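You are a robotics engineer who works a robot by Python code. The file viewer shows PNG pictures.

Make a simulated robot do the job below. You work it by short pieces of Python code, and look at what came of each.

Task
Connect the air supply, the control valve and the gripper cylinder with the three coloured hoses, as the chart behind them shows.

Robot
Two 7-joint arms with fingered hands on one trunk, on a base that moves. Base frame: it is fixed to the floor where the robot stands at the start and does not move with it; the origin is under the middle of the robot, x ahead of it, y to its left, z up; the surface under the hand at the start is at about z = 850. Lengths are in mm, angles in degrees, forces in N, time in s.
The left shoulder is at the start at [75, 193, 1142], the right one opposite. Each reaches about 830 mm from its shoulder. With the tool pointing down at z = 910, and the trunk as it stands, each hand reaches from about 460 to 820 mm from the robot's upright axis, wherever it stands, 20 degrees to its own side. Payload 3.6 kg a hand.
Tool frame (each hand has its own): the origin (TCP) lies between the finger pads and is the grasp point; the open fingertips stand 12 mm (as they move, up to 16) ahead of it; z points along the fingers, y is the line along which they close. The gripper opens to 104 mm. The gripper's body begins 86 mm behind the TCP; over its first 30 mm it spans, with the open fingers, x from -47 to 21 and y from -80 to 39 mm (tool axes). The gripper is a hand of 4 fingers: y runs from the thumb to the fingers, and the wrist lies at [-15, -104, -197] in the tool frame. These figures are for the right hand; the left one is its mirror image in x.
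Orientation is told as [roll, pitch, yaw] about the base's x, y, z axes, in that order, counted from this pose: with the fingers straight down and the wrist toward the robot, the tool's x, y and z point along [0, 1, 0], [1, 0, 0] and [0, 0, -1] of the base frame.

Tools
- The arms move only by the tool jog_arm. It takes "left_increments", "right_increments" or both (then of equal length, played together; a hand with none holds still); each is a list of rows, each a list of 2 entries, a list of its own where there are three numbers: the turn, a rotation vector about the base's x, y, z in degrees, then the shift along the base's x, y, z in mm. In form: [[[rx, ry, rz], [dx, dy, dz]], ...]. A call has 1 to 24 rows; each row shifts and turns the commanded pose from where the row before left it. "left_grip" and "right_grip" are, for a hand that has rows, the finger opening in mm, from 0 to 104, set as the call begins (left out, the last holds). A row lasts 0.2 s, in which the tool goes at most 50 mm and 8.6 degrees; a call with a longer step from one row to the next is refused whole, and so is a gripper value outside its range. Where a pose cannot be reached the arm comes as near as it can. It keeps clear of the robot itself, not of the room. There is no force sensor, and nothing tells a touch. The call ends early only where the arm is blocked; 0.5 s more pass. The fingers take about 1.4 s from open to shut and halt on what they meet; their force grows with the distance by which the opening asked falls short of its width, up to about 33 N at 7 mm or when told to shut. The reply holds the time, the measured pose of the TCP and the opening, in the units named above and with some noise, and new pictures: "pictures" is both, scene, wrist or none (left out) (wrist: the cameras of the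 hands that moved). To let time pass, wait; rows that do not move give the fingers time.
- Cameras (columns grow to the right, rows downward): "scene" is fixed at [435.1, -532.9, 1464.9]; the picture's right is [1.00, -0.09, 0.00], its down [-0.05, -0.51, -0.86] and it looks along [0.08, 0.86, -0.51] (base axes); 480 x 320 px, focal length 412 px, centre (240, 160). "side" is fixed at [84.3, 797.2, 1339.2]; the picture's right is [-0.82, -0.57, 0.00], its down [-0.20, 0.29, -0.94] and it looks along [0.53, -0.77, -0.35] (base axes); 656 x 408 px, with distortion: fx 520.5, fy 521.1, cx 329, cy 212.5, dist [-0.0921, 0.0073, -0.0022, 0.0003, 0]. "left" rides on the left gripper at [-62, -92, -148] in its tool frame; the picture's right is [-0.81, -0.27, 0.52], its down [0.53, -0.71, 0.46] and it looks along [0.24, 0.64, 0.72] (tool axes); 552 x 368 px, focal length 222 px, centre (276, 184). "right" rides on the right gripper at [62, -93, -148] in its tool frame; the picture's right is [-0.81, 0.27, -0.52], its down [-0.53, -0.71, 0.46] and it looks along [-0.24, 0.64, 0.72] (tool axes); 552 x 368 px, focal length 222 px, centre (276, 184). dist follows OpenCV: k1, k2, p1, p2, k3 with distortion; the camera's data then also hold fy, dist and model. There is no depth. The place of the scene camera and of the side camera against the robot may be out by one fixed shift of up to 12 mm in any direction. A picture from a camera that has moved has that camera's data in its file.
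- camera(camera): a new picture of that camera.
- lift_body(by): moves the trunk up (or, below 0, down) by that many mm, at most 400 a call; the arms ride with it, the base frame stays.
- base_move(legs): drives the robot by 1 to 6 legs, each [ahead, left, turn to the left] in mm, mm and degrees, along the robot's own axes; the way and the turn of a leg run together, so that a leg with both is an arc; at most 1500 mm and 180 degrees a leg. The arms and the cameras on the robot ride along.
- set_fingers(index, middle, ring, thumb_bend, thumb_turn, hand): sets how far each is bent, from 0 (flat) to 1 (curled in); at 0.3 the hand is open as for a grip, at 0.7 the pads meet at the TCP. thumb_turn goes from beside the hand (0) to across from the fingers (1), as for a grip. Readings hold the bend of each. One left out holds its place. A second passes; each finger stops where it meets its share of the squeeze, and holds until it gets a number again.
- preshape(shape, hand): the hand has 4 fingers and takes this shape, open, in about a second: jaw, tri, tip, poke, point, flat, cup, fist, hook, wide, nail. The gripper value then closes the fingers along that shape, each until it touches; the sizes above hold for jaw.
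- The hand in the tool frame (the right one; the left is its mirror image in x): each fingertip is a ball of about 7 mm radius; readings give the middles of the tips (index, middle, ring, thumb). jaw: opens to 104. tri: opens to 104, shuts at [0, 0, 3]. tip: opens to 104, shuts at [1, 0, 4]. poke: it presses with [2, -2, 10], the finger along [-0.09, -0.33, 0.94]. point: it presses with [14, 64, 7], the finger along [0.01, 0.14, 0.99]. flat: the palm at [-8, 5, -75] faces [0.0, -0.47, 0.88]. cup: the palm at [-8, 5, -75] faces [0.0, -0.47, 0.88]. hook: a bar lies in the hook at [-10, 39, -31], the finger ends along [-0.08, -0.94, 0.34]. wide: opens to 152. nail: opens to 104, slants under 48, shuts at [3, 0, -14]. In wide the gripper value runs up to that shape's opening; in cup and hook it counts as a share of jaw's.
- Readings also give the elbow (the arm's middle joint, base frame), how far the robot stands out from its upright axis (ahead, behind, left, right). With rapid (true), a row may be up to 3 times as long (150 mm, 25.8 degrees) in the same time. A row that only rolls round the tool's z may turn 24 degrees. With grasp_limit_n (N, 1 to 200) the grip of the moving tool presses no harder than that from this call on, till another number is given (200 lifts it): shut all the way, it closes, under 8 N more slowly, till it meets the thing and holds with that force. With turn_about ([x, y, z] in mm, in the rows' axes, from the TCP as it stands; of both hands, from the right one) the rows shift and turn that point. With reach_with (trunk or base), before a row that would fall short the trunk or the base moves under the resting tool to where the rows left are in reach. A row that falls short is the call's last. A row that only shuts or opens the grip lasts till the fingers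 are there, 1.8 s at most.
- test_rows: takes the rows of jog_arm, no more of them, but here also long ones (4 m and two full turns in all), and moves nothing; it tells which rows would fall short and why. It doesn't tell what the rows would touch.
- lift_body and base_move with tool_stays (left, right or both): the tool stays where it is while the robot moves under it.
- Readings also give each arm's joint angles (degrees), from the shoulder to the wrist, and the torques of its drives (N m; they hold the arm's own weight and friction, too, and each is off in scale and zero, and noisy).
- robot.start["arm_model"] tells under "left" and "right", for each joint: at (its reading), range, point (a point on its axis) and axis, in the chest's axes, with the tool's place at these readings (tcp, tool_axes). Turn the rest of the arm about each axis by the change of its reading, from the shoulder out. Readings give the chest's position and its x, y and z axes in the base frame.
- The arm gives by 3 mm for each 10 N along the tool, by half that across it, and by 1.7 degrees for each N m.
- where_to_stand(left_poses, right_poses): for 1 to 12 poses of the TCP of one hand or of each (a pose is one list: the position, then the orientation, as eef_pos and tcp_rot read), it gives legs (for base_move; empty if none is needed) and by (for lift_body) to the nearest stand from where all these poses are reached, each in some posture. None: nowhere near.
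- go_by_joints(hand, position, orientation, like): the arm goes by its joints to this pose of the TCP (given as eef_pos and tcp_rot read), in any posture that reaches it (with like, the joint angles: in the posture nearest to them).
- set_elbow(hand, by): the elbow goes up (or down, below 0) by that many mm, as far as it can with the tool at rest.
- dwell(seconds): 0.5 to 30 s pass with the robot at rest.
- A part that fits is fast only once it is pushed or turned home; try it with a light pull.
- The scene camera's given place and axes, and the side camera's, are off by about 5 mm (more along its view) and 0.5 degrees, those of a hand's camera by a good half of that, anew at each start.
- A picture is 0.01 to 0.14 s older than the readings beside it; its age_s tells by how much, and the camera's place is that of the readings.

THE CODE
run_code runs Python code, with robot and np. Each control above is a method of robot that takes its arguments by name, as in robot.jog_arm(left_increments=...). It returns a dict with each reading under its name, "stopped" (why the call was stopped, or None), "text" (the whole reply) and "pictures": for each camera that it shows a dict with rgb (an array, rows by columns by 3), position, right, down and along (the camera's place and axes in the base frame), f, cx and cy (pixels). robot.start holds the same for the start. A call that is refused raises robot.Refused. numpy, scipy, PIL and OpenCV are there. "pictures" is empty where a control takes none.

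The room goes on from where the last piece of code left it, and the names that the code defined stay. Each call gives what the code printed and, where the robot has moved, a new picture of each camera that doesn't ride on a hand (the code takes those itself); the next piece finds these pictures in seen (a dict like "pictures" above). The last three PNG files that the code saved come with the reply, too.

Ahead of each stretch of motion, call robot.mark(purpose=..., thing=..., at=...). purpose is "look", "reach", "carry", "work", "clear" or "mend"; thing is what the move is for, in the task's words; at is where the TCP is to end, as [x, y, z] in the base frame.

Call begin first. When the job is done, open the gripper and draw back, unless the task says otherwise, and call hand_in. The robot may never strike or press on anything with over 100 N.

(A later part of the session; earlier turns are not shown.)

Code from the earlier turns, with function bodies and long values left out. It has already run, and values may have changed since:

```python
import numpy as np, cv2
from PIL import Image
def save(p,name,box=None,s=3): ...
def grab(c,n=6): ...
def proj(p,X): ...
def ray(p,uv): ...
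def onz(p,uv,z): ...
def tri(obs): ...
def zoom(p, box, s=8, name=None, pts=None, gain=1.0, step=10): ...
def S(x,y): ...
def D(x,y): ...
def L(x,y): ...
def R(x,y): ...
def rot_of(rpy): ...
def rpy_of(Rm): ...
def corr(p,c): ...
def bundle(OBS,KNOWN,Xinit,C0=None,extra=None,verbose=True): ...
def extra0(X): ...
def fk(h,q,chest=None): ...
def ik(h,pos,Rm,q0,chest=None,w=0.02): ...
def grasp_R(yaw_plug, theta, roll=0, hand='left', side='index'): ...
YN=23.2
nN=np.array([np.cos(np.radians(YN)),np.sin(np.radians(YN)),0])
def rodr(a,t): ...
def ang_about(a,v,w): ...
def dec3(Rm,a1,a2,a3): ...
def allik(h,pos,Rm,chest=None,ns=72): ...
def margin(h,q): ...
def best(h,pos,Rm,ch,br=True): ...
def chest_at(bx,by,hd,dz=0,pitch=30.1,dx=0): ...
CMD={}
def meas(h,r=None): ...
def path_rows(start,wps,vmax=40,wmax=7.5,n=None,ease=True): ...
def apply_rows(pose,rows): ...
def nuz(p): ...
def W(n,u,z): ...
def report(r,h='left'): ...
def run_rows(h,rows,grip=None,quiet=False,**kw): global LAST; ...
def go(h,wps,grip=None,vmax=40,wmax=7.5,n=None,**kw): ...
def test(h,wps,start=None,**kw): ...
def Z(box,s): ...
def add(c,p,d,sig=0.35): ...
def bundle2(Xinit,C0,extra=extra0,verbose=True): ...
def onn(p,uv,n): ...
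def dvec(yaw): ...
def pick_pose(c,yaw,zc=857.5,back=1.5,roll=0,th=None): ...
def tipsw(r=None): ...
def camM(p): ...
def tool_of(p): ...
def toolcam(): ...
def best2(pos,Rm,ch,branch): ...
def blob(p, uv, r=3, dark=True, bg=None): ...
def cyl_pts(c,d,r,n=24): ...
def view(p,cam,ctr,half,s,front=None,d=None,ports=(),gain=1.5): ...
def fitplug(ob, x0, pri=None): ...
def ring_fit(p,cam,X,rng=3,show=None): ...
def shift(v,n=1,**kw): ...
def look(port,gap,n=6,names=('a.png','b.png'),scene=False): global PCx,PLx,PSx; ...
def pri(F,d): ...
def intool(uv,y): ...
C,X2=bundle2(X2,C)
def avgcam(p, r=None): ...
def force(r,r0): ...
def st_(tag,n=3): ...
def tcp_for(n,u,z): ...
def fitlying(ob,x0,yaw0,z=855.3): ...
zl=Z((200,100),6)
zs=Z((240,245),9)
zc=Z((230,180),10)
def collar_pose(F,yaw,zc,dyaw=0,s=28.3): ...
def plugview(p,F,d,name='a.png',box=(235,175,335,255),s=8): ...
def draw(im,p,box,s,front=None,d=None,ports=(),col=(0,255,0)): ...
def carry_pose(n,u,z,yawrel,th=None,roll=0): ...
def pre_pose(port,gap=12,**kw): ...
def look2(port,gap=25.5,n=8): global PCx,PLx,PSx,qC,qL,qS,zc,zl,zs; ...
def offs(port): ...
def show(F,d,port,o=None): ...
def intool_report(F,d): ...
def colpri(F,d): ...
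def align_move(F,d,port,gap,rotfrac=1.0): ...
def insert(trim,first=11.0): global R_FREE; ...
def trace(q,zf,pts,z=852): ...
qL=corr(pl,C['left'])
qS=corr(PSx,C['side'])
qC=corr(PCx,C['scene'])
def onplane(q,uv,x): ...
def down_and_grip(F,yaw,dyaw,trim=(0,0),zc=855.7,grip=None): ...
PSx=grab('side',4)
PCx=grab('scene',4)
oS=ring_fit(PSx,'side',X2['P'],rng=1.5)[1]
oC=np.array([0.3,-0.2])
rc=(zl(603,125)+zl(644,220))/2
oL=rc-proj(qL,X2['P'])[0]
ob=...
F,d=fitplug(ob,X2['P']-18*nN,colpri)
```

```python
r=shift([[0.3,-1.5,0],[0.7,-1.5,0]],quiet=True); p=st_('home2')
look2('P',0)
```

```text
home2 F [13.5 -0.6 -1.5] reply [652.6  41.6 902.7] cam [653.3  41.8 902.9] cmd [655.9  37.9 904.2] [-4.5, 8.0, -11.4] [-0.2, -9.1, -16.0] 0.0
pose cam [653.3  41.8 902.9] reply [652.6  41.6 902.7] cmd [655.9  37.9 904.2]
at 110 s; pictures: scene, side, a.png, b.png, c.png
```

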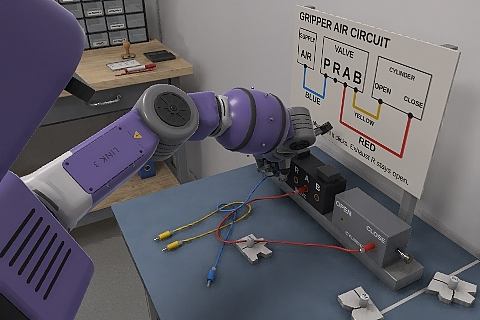

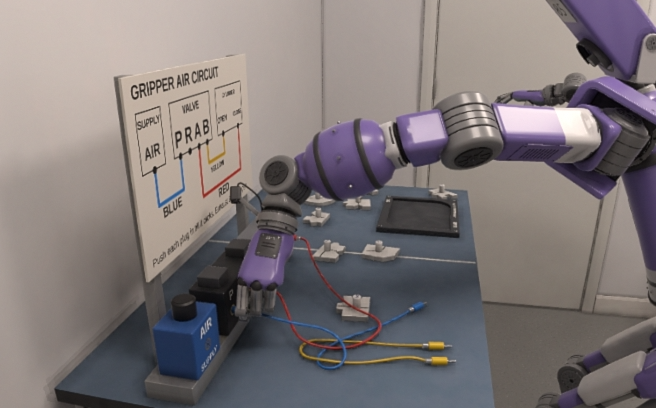

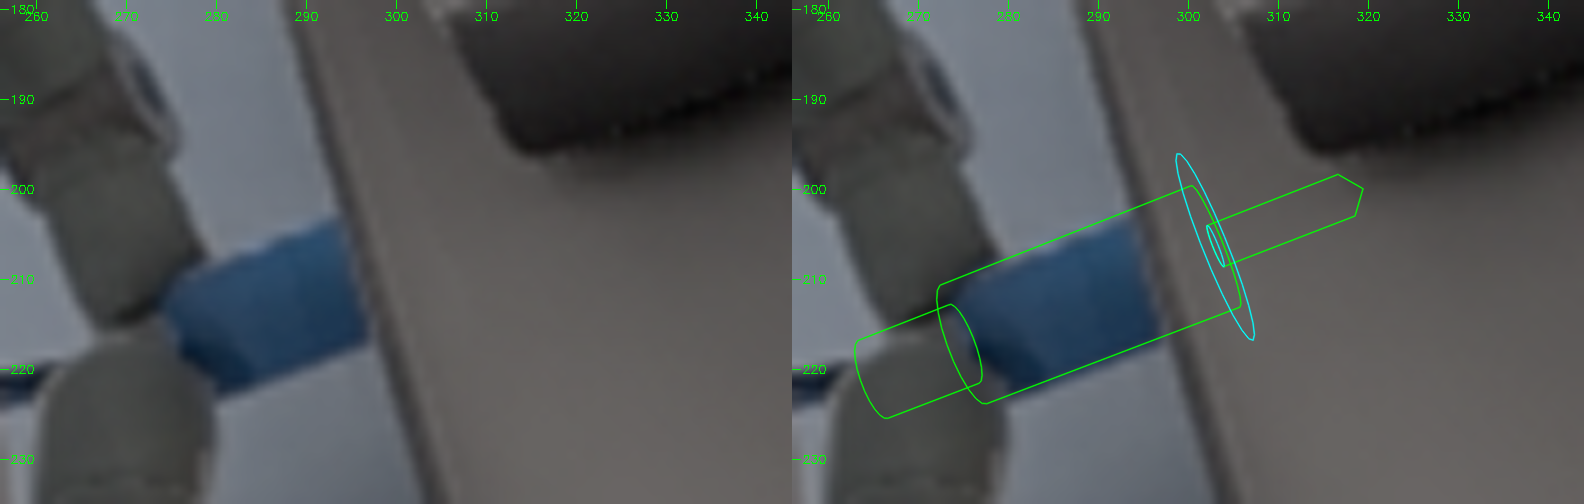

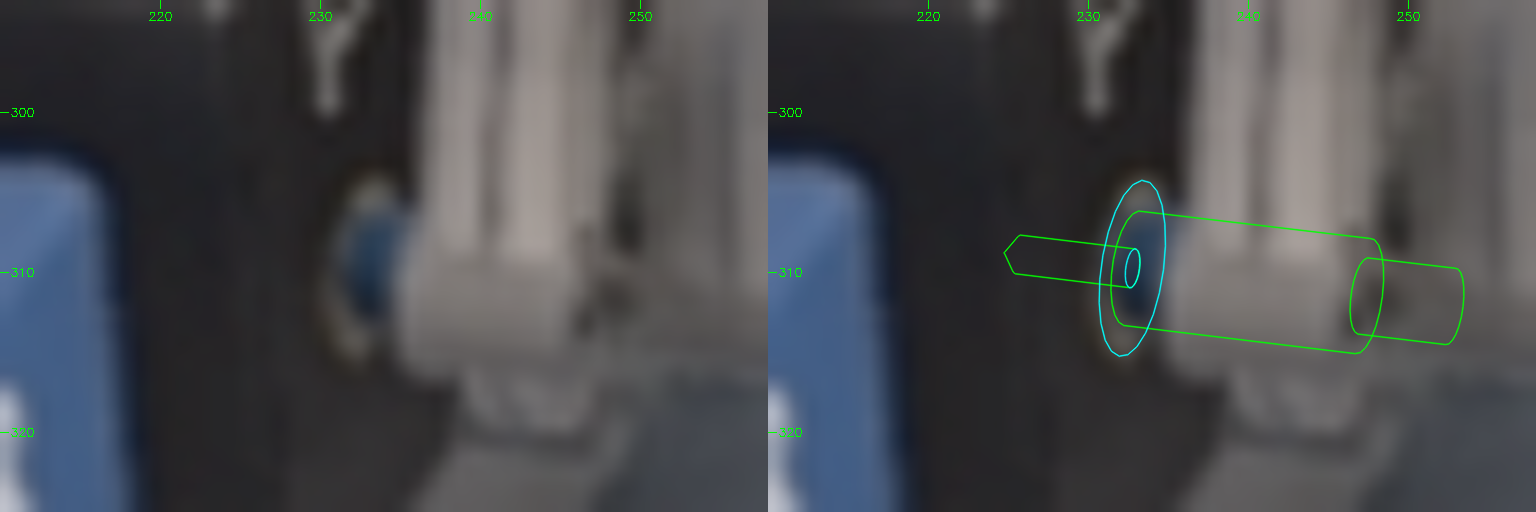

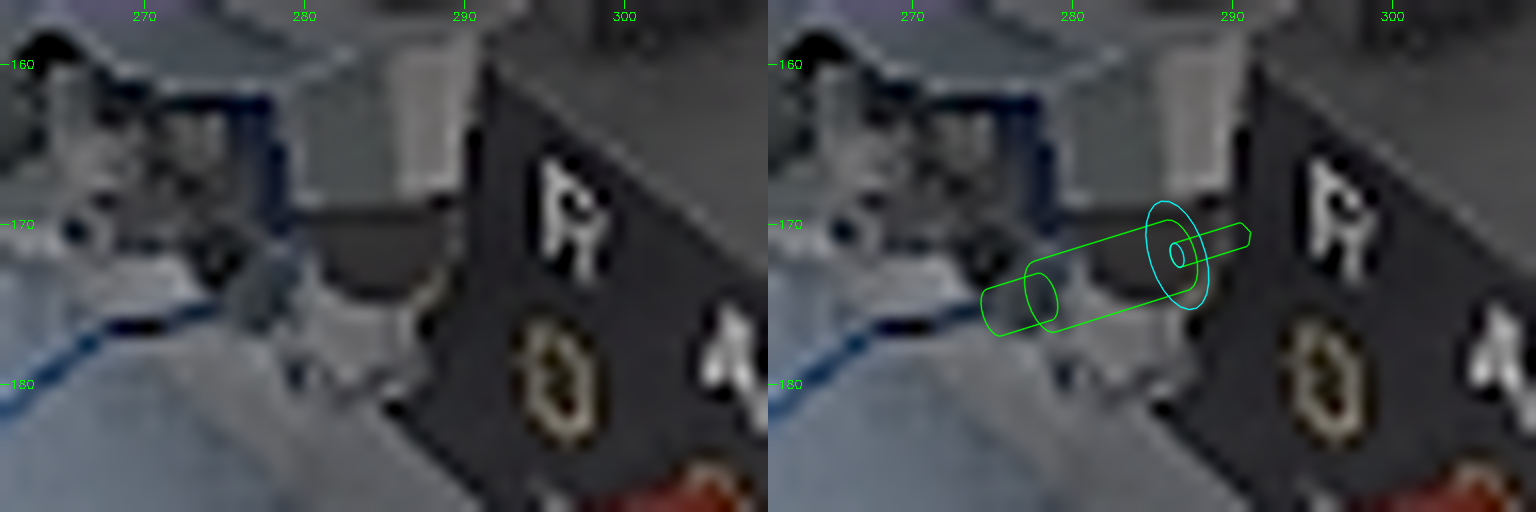

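```python
robot.mark(purpose='work',thing='blue hose plug in port P: light pull check',at=W(647,42,903).tolist())
r=shift([[-3.5,2.2,-0.3],[-3.5,1.6,-0.4],[-2.5,0.7,-0.2]],quiet=True); p=st_('pull')
look2('P',0)
def two():
    a=np.array(Image.open('a.png')); b=np.array(Image.open('b.png'))
    Image.fromarray(np.hstack([a[:504,792:],b[:504,768:]])).save('a.png')
two()
zoom(PSx,(270,280,470,385),7,'b.png',gain=1.3); zoom(PCx,(145,180,300,295),8,'c.png',gain=1.3)
```

```text
pull F [-6.   0.6 -1.4] reply [649.3  41.5 902.5] cam [650.7  42.6 903.3] cmd [646.4  42.4 903.3] [-6.1, 6.7, -12.5] [-3.7, -8.7, -15.8] 0.0
pose cam [650.7  42.6 903.3] reply [649.3  41.5 902.5] cmd [646.4  42.4 903.3]
at 111 s; pictures: scene, side, a.png, b.png, c.png
```

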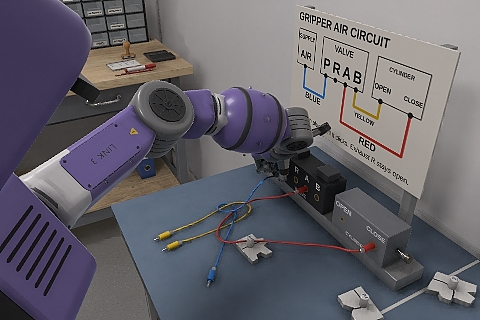

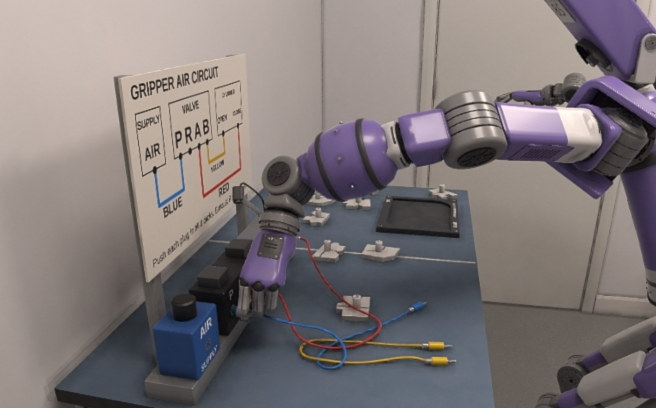

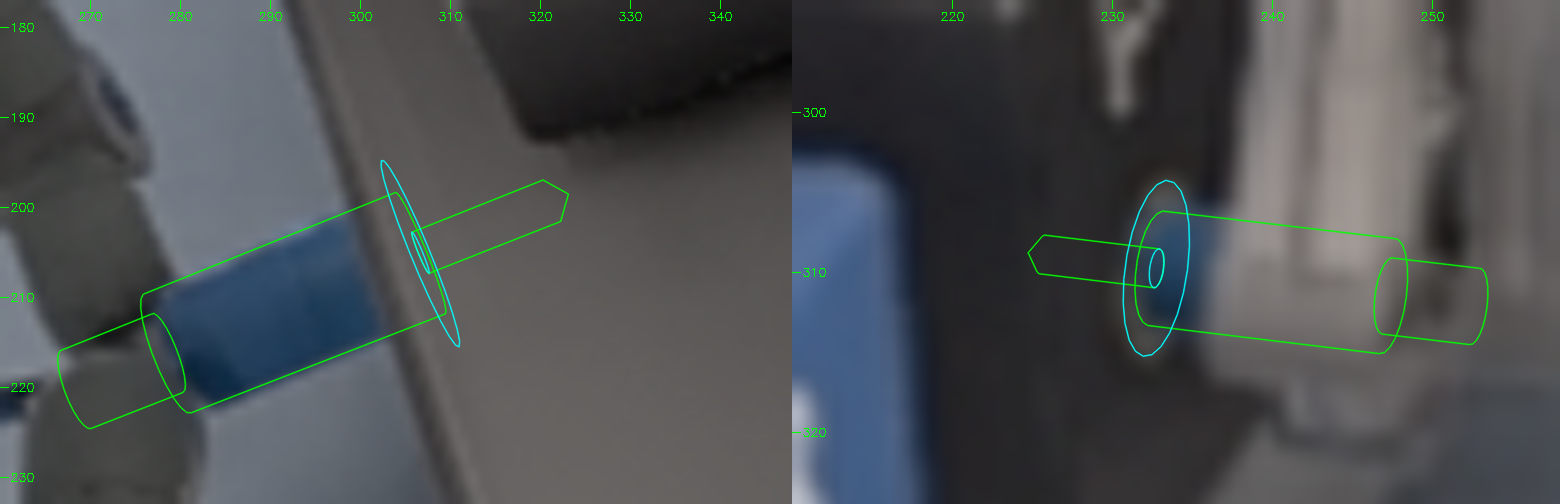

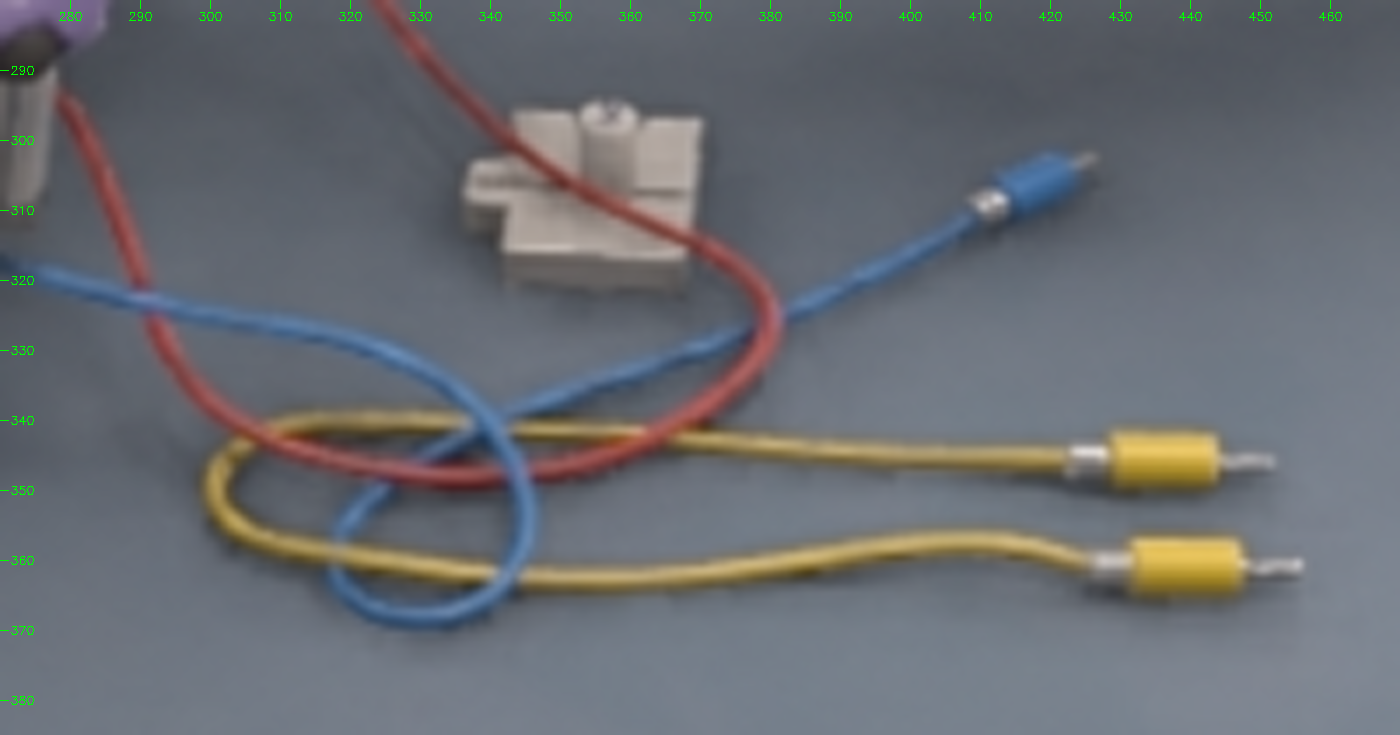

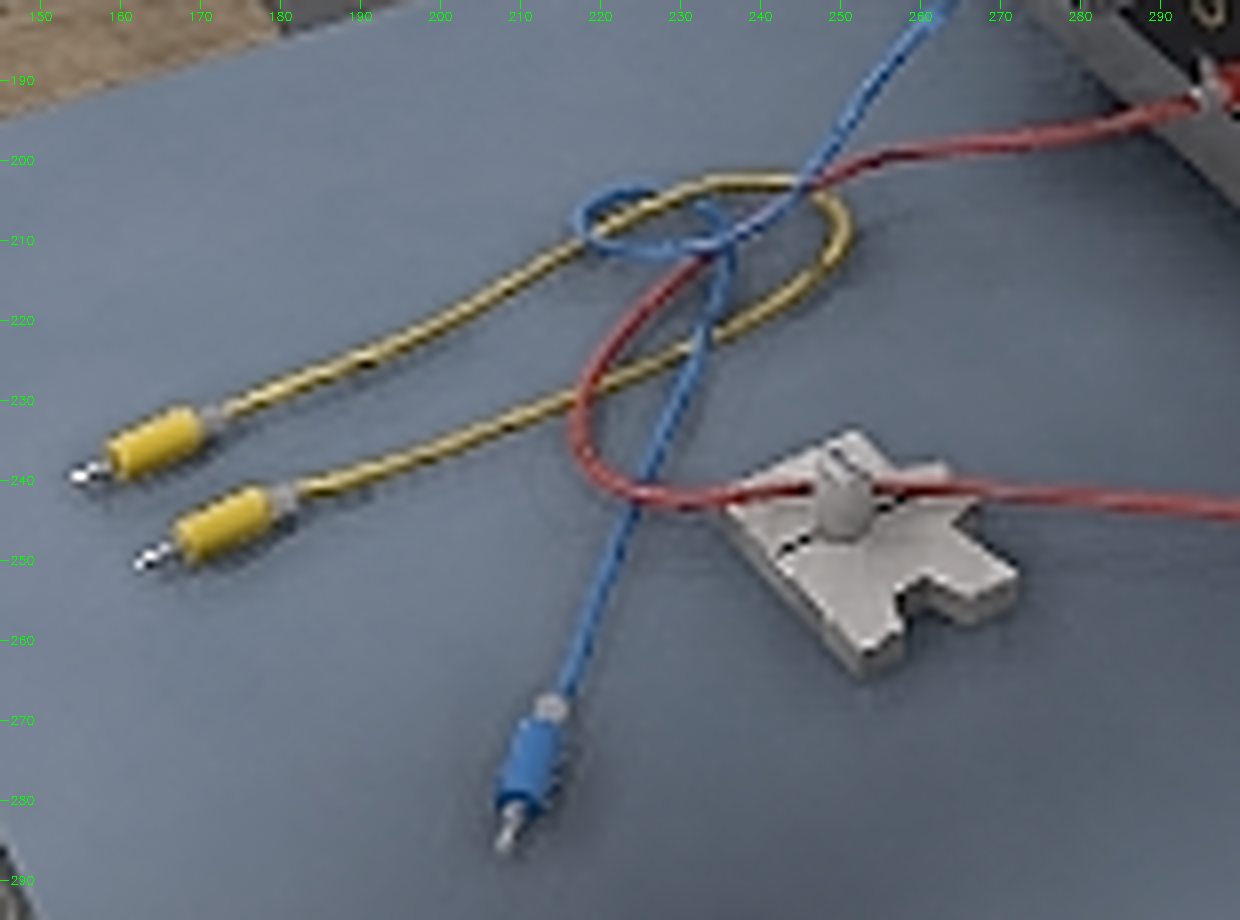

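```python
zs_=Z((270,280),7); zc_=Z((145,180),8)
Fb2,yb2=fitlying([(qS,13,zs_(1097,158),.7),(qS,-28.5,zs_(989,205),.5),(qS,-12,zs_(1038,182),.5),(qC,13,zc_(502,850),.6),(qC,-28.5,zc_(551,708),.5),(qC,-12,zc_(529,765),.5)],W(390,-133,855),-106)
Fb2=Fb2+W(0.8,0.9,-0.5); yb2-=0.6
pc,Rc=CMD['left']; up=(pc+W(-4,0,32),Rc); mid=(W(540,-10,952),grasp_R(YN-50,10))
wps=[mid,collar_pose(Fb2,yb2,908),collar_pose(Fb2,yb2,870)]
test('left',[up]+wps)
robot.mark(purpose='clear',thing='blue hose plug in port P',at=up[0].tolist())
r=shift([[0,0,0]],grip=18,quiet=True)
r=go('left',[up],n=2,quiet=True)
robot.mark(purpose='reach',thing='blue hose, second plug',at=collar_pose(Fb2,yb2,855.7)[0].tolist())
r=go('left',wps)
pl=avgcam(grab('left',6)); plugview(pl,Fb2,dvec(yb2),'a.png',box=(235,175,335,255),s=8)
PSx=grab('side',6); PCx=grab('scene',6)
Image.fromarray(np.hstack([zoom(PSx,(215,275,280,325),10,gain=1.5),zoom(PCx,(260,155,325,205),10,gain=1.5)])).save('b.png')
Image.fromarray(np.hstack([zoom(PSx,(360,270,435,330),9,gain=1.3),zoom(PCx,(185,230,260,290),9,gain=1.3)])).save('c.png')
```

```text
front [ 390.6 -133.9  856. ] yaw rel -130.4 collar [ 409.1 -112.2  856. ] res [ 0.8 -0.8  0.1  0.4 -1.   0.9  0.  -1.3 -0.6  1.9  0.4  0.1  1. ]
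22 rows: every row is in reach
left fingertips at the last pose, as now bent (base frame): [[426.0, 53.0, 867.0], [425.0, 78.0, 910.0], [428.0, 96.0, 914.0], [412.0, 62.0, 870.0]]
t 117.5 stop None nuz [ 410.4 -110.8  854. ] err(nuz) [-0.3  1.5 -1.1] roterr [-0.3 -0.2 -0.3] gap 19.3
  q [-2.8, 40.0, 59.1, 108.3, 84.1, -87.6, -29.5] elbow [ 94.8 -12.7 951. ] tips [[-3.1, 16.9, -14.1], [8.6, -3.9, -47.2], [25.1, -7.0, -55.0], [-1.4, -16.5, -15.0]] bend [0.72, 0.93, 0.95, 0.5, 1.0]
pose cam [ 411.  -110.6  854. ] reply [ 410.4 -110.8  854. ] cmd [ 410.7 -112.3  855.1]
at 118 s; pictures: scene, side, a.png, b.png, c.png
```

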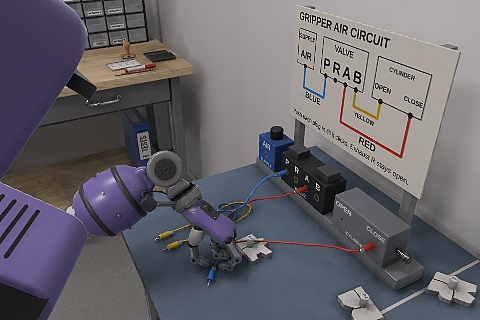

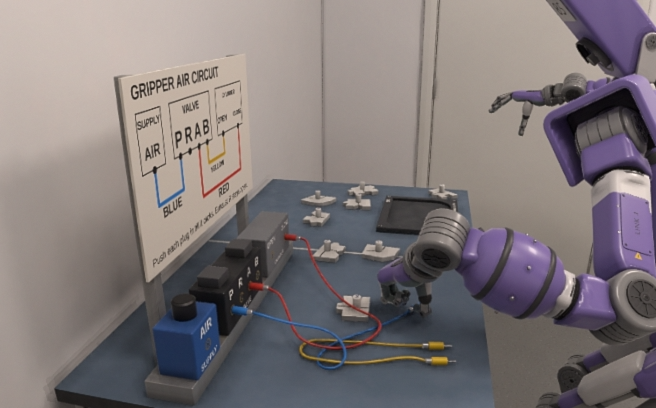

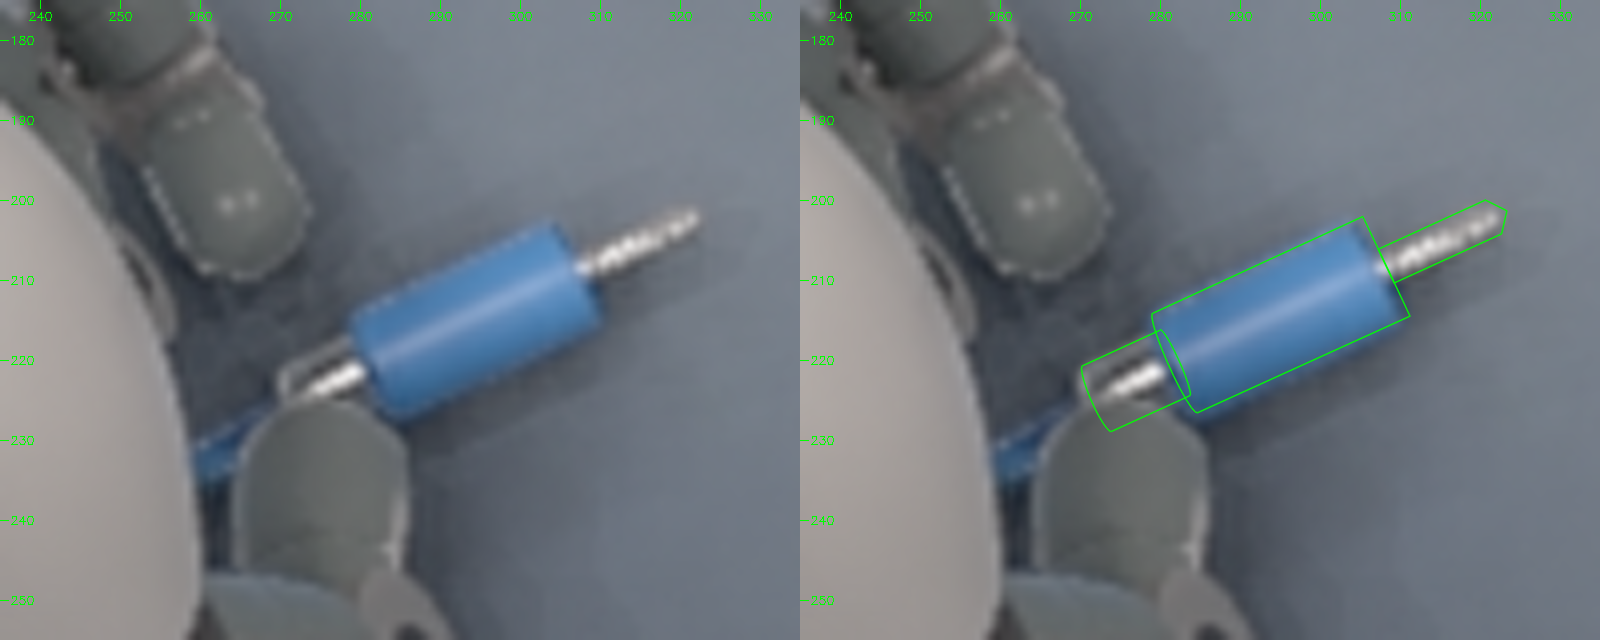

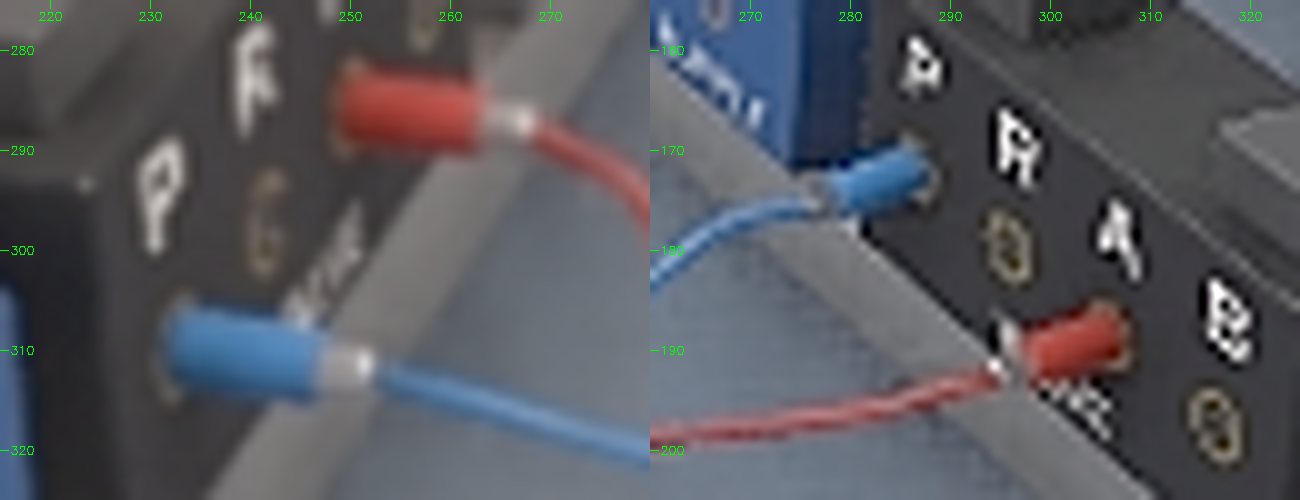

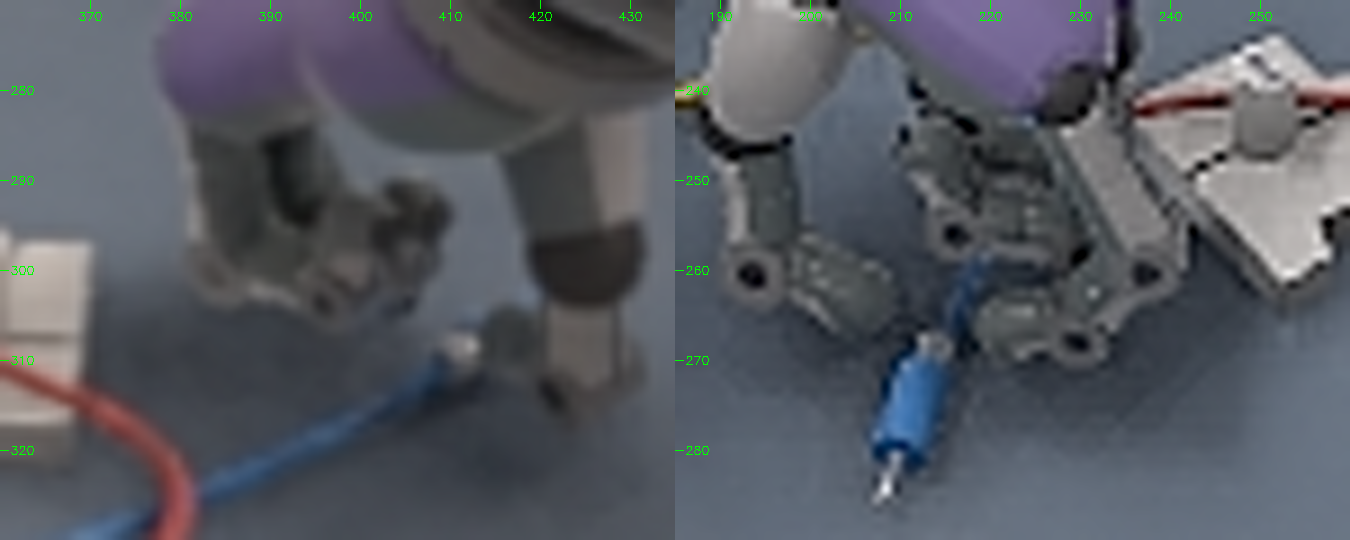

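```python
a0,a1=down_and_grip(Fb2,yb2,0,trim=(0.5,0))
robot.mark(purpose='carry',thing='blue hose, second plug to port AIR',at=pre_pose('AIR')[0].tolist())
r=shift([[0,0,5],[0,0,8],[-1,3,9]],grip=0,grasp_limit_n=12)
a2=grab('left',4)
BX=(245,180,335,245)
Image.fromarray(np.hstack([zoom(a,BX,6,gain=1.6) for a in (a0,a1,a2)])).save('a.png')
wA1=[carry_pose(396,-75,900,-130),carry_pose(386,-10,930,-122),carry_pose(398,50,950,-100)]
wA2=[carry_pose(480,105,965,-50),carry_pose(560,134,938,-8),carry_pose(598,136,918,0),pre_pose('AIR')]
test('left',wA1+wA2)
```

```text
down [array([ 422.7, -122.3,  856.8]), array([ 396.6, -100. ,  857.7])] [-3.1, 16.9, -14.1] [-3.7, -17.4, -15.1] err [-0.3  1.6  1.5] F [ 1.6 -2.2 -9. ]
shut 9.7 [-3.4, 10.7, -13.8] [-3.3, -12.7, -15.0]
t 120.2 stop None nuz [ 409.5 -110.8  861.4] err(nuz) [ 0.1 -1.1 -1.4] roterr [-0.2 -0.2 -0.1] gap 4.1
  q [-3.3, 40.4, 60.4, 108.9, 84.7, -88.5, -28.7] elbow [ 90.9  -9.2 951.5] tips [[-3.9, 7.0, -14.3], [9.6, -2.6, -54.9], [25.2, -7.3, -62.9], [-2.8, -11.7, -16.4]] bend [0.75, 0.98, 1.0, 0.5, 1.0]
22 rows: every row is in reach
left fingertips at the last pose, as now bent (base frame): [[518.0, 380.0, 916.0], [502.0, 363.0, 953.0], [488.0, 352.0, 957.0], [524.0, 362.0, 917.0]]
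at 120 s; pictures: scene, side, a.png
```

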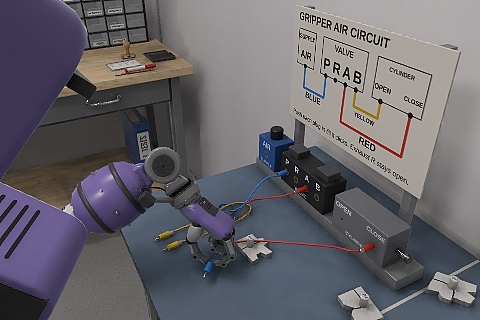

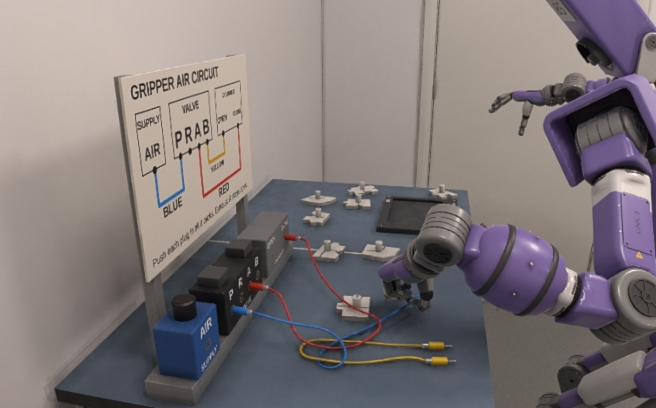

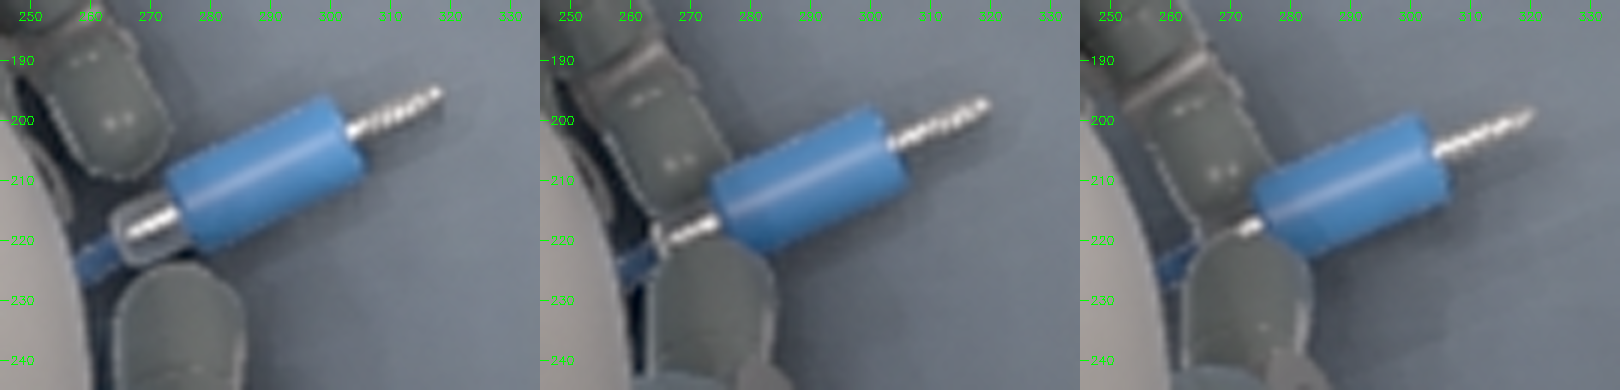

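```python
r=go('left',wA1,vmax=28,wmax=7)
a2=grab('left',4); PSx=grab('side',4); PCx=grab('scene',4)
Image.fromarray(a2['rgb']).resize((1104,736),Image.BICUBIC).save('a.png')
zoom(PSx,(240,270,470,385),6,'b.png',gain=1.3); zoom(PCx,(125,150,310,285),7,'c.png',gain=1.3)
```

```text
t 122.4 stop None nuz [399.7  52.3 937.9] err(nuz) [-0.7  1.9 -0.2] roterr [-0.  -0.2  0.2] gap 3.1
  q [-10.2, 43.2, 86.6, 96.4, 80.4, -93.5, -18.2] elbow [ 82.9  14.4 985.3] tips [[-3.7, 6.7, -14.5], [9.1, -2.2, -58.2], [25.1, -3.7, -65.1], [-3.0, -11.5, -15.2]] bend [0.75, 1.0, 1.0, 0.5, 1.0]
at 122 s; pictures: scene, side, a.png, b.png, c.png
```

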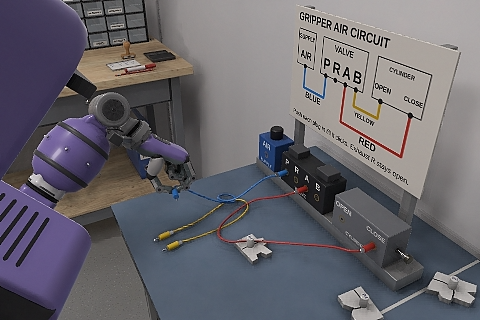

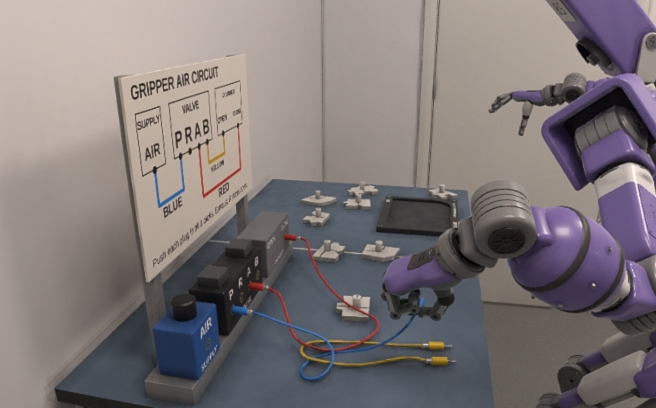

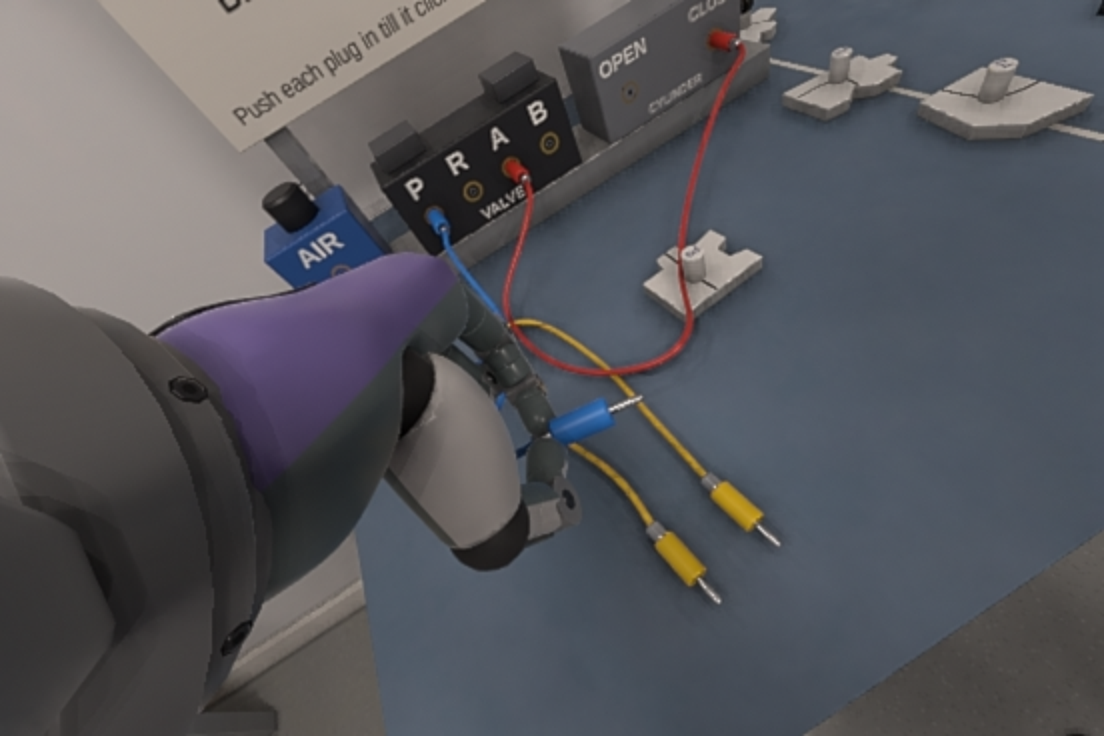

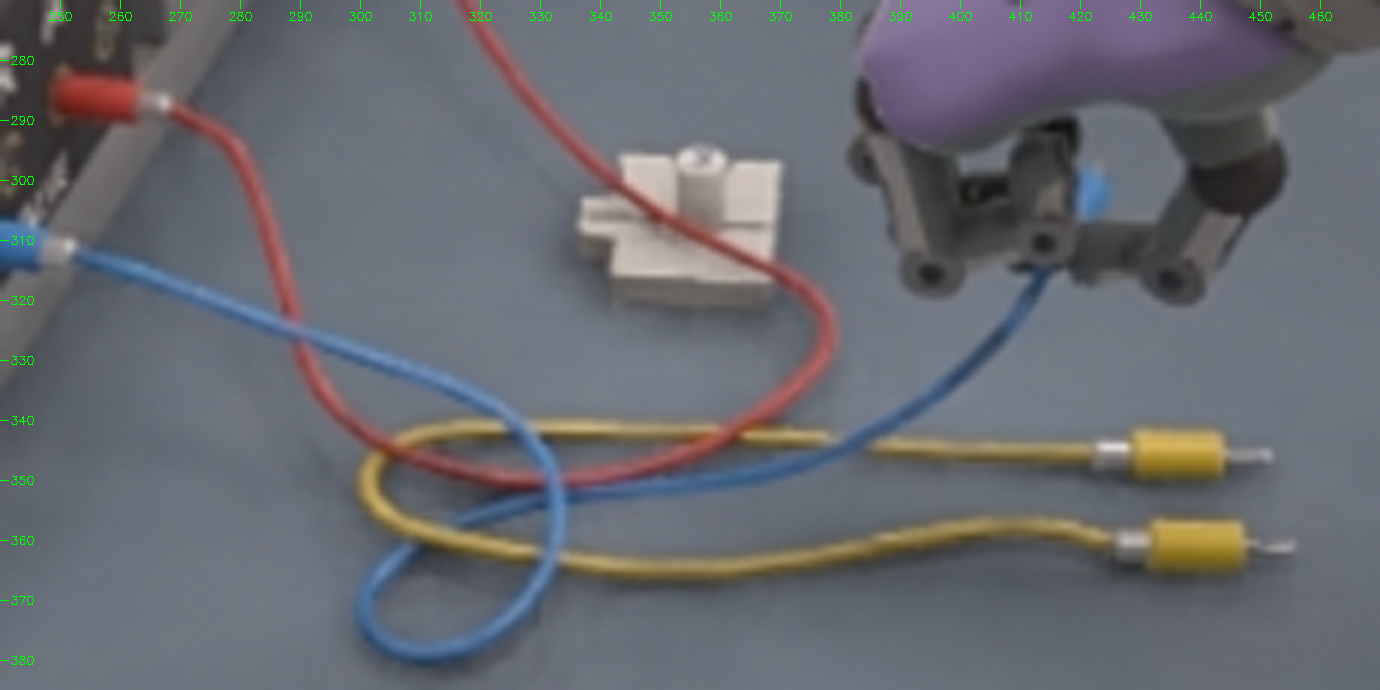

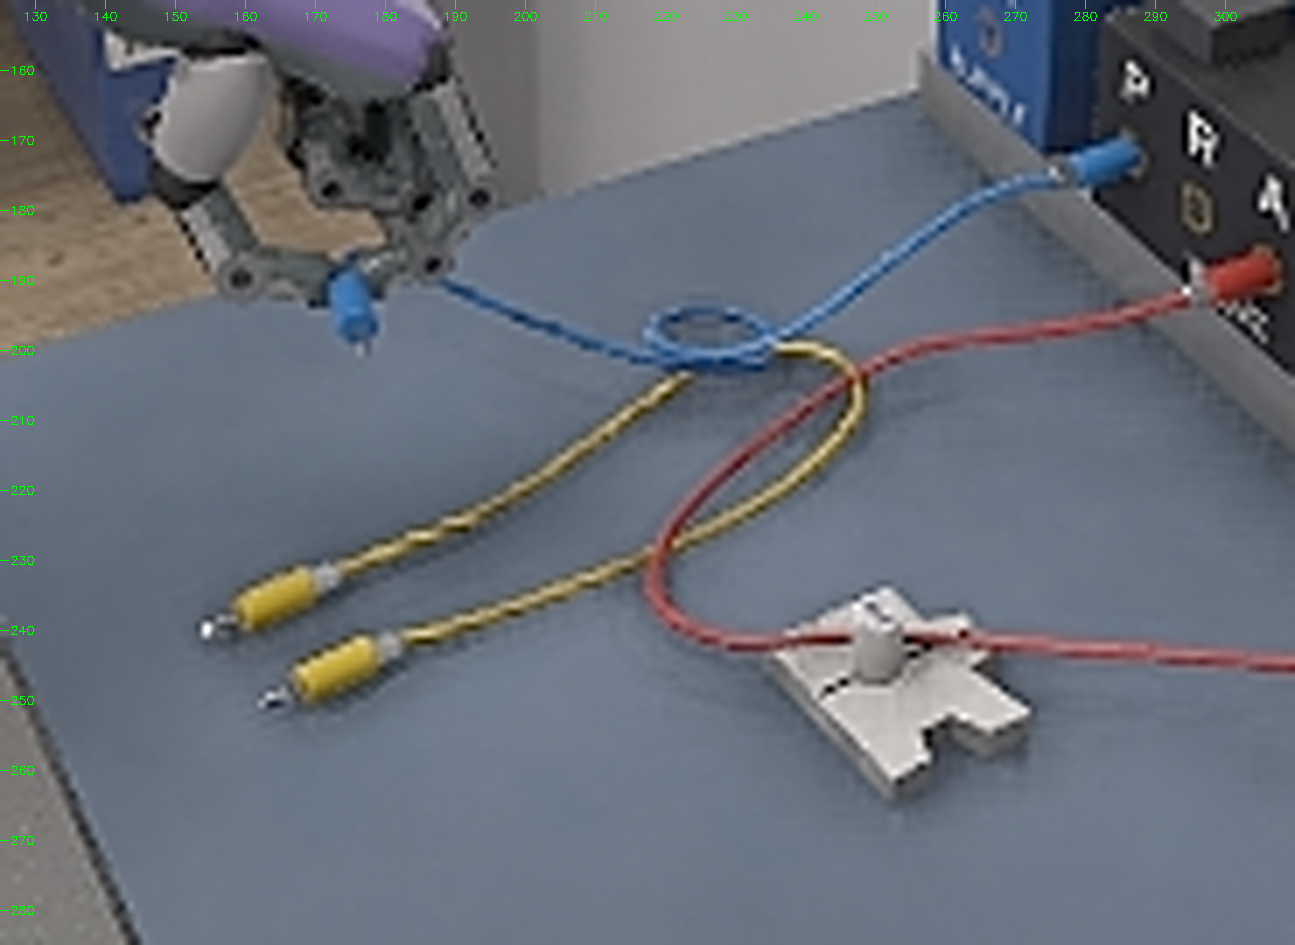

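```python
wA2=[carry_pose(478,75,968,-52),carry_pose(556,122,942,-9),carry_pose(598,136,918,0),pre_pose('AIR')]
test('left',wA2)
r=go('left',wA2,vmax=32,wmax=7)
look2('AIR')
```

```text
16 rows: every row is in reach
left fingertips at the last pose, as now bent (base frame): [[518.0, 381.0, 915.0], [501.0, 364.0, 956.0], [486.0, 355.0, 959.0], [524.0, 363.0, 916.0]]
t 126.4 stop None nuz [623.3 140.1 900.2] err(nuz) [-1.9  1.7 -1.4] roterr [ 0.3 -0.2 -0.1] gap 2.1
  q [-19.0, 107.2, 6.2, 48.8, 87.5, -55.6, 103.5] elbow [ 306.7  -42.8 1185.6] tips [[-4.6, 5.8, -13.7], [9.5, -2.0, -58.9], [25.5, -3.2, -66.1], [-2.6, -11.5, -14.7]] bend [0.76, 1.0, 1.0, 0.5, 1.0]
pose cam [625.5 138.8 900.3] reply [623.3 140.1 900.2] cmd [625.2 138.4 901.6]
at 126 s; pictures: scene, side, a.png, b.png, c.png
```

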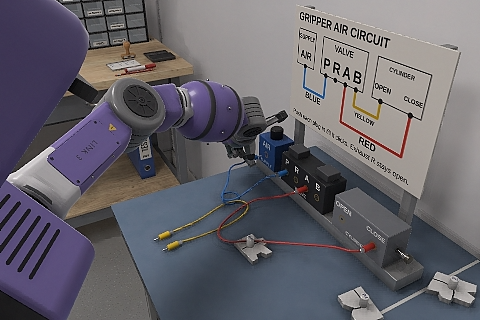

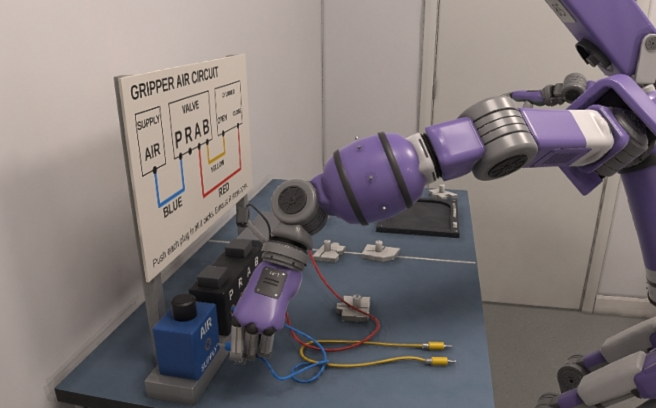

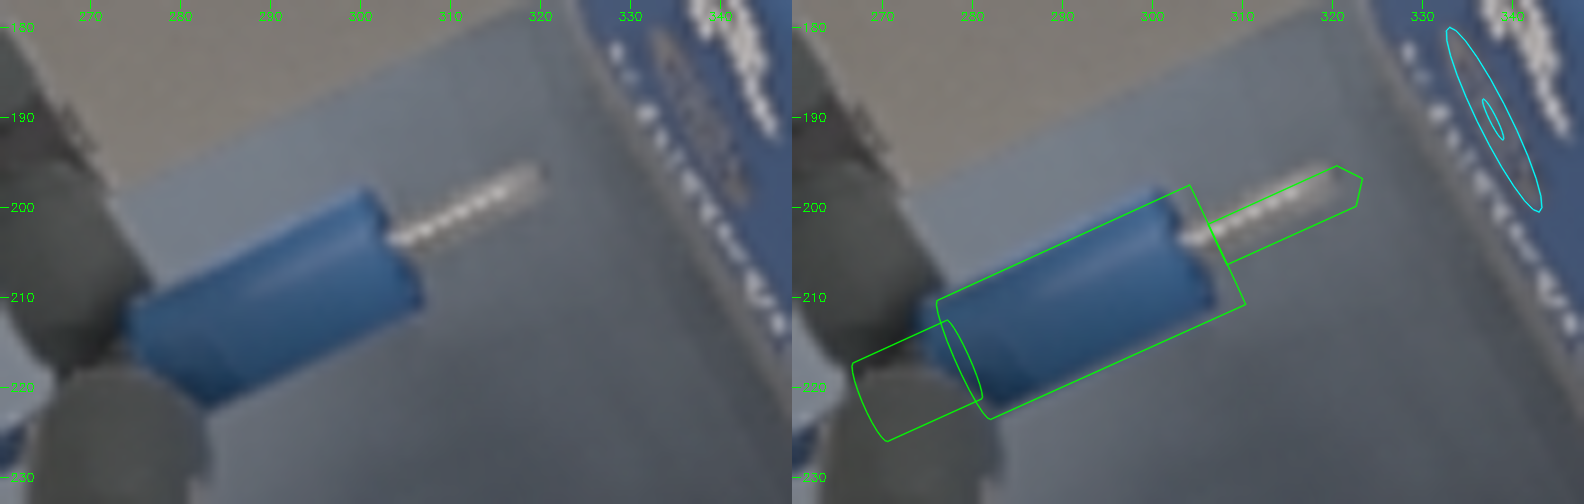

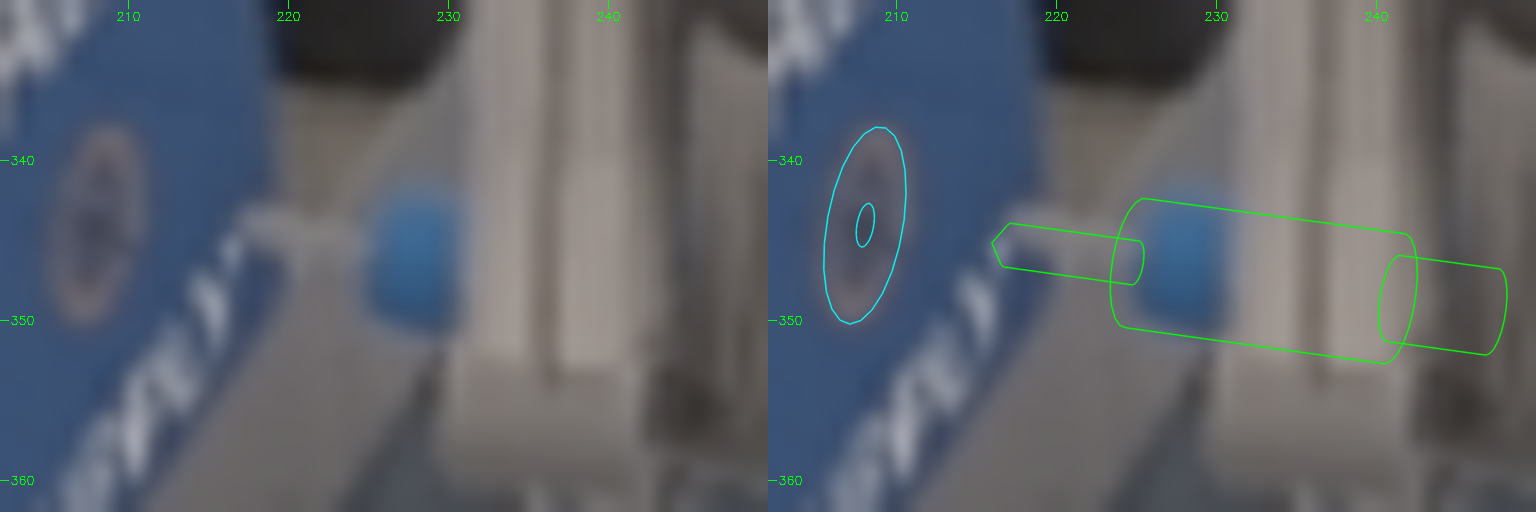

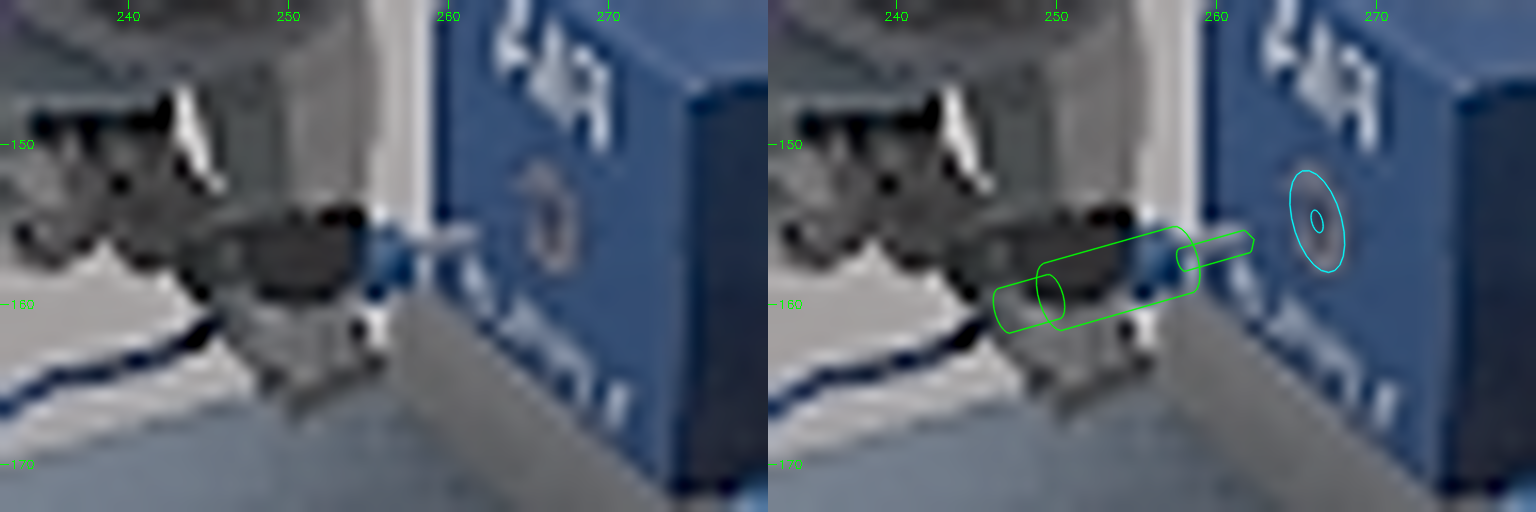

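```python
oL,oS,oC=offs('AIR')
ob=[(qL,13.5,zl(545,176)-oL,.4),(qL,0,zl(396,246)-oL,.4),(qL,-24,zl(158,360)-oL,.7),
    (qS,0,zs(384,260)-oS,(.7,.4)),(qS,-7,zs(455,270)-oS,(3,.4)),(qS,13,zs(243,228)-oS,(.8,.5)),
    (qC,0,zc(402,258)-oC,(.7,.6)),(qC,13,zc(478,238)-oC,(.7,.5))]
F,d=fitplug(ob,X2['AIR']-25*nN,colpri); print('tip',nuz(F+13.5*d),'port',nuz(X2['AIR']),'collar in tool',(CMD['left'][1].T@(F-28.5*d-CMD['left'][0])).round(1))
show(F,d,'AIR')
```

```text
ring offsets [-0.2 -0.2] [0. 0.] [ 0.1 -0.1]
front [652.5 136.3 914.4] yaw,pitch [-1.6  4.2] sd [0.2 0.2 0.3 1.1 1.6] res [-0.2  0.1  1.  -0.3 -1.   0.4  0.2 -0.3  0.1  0.7  0.4 -0.   0.3 -0.2
 -0.3 -0.8 -0.1  0.2 -0.  -0.3]
tip [666.  135.9 915.4] port [679.9 136.1 913.5] collar in tool [ -1.2  -1.3 -10.7]
at 126 s; pictures: a.png, b.png, c.png
```

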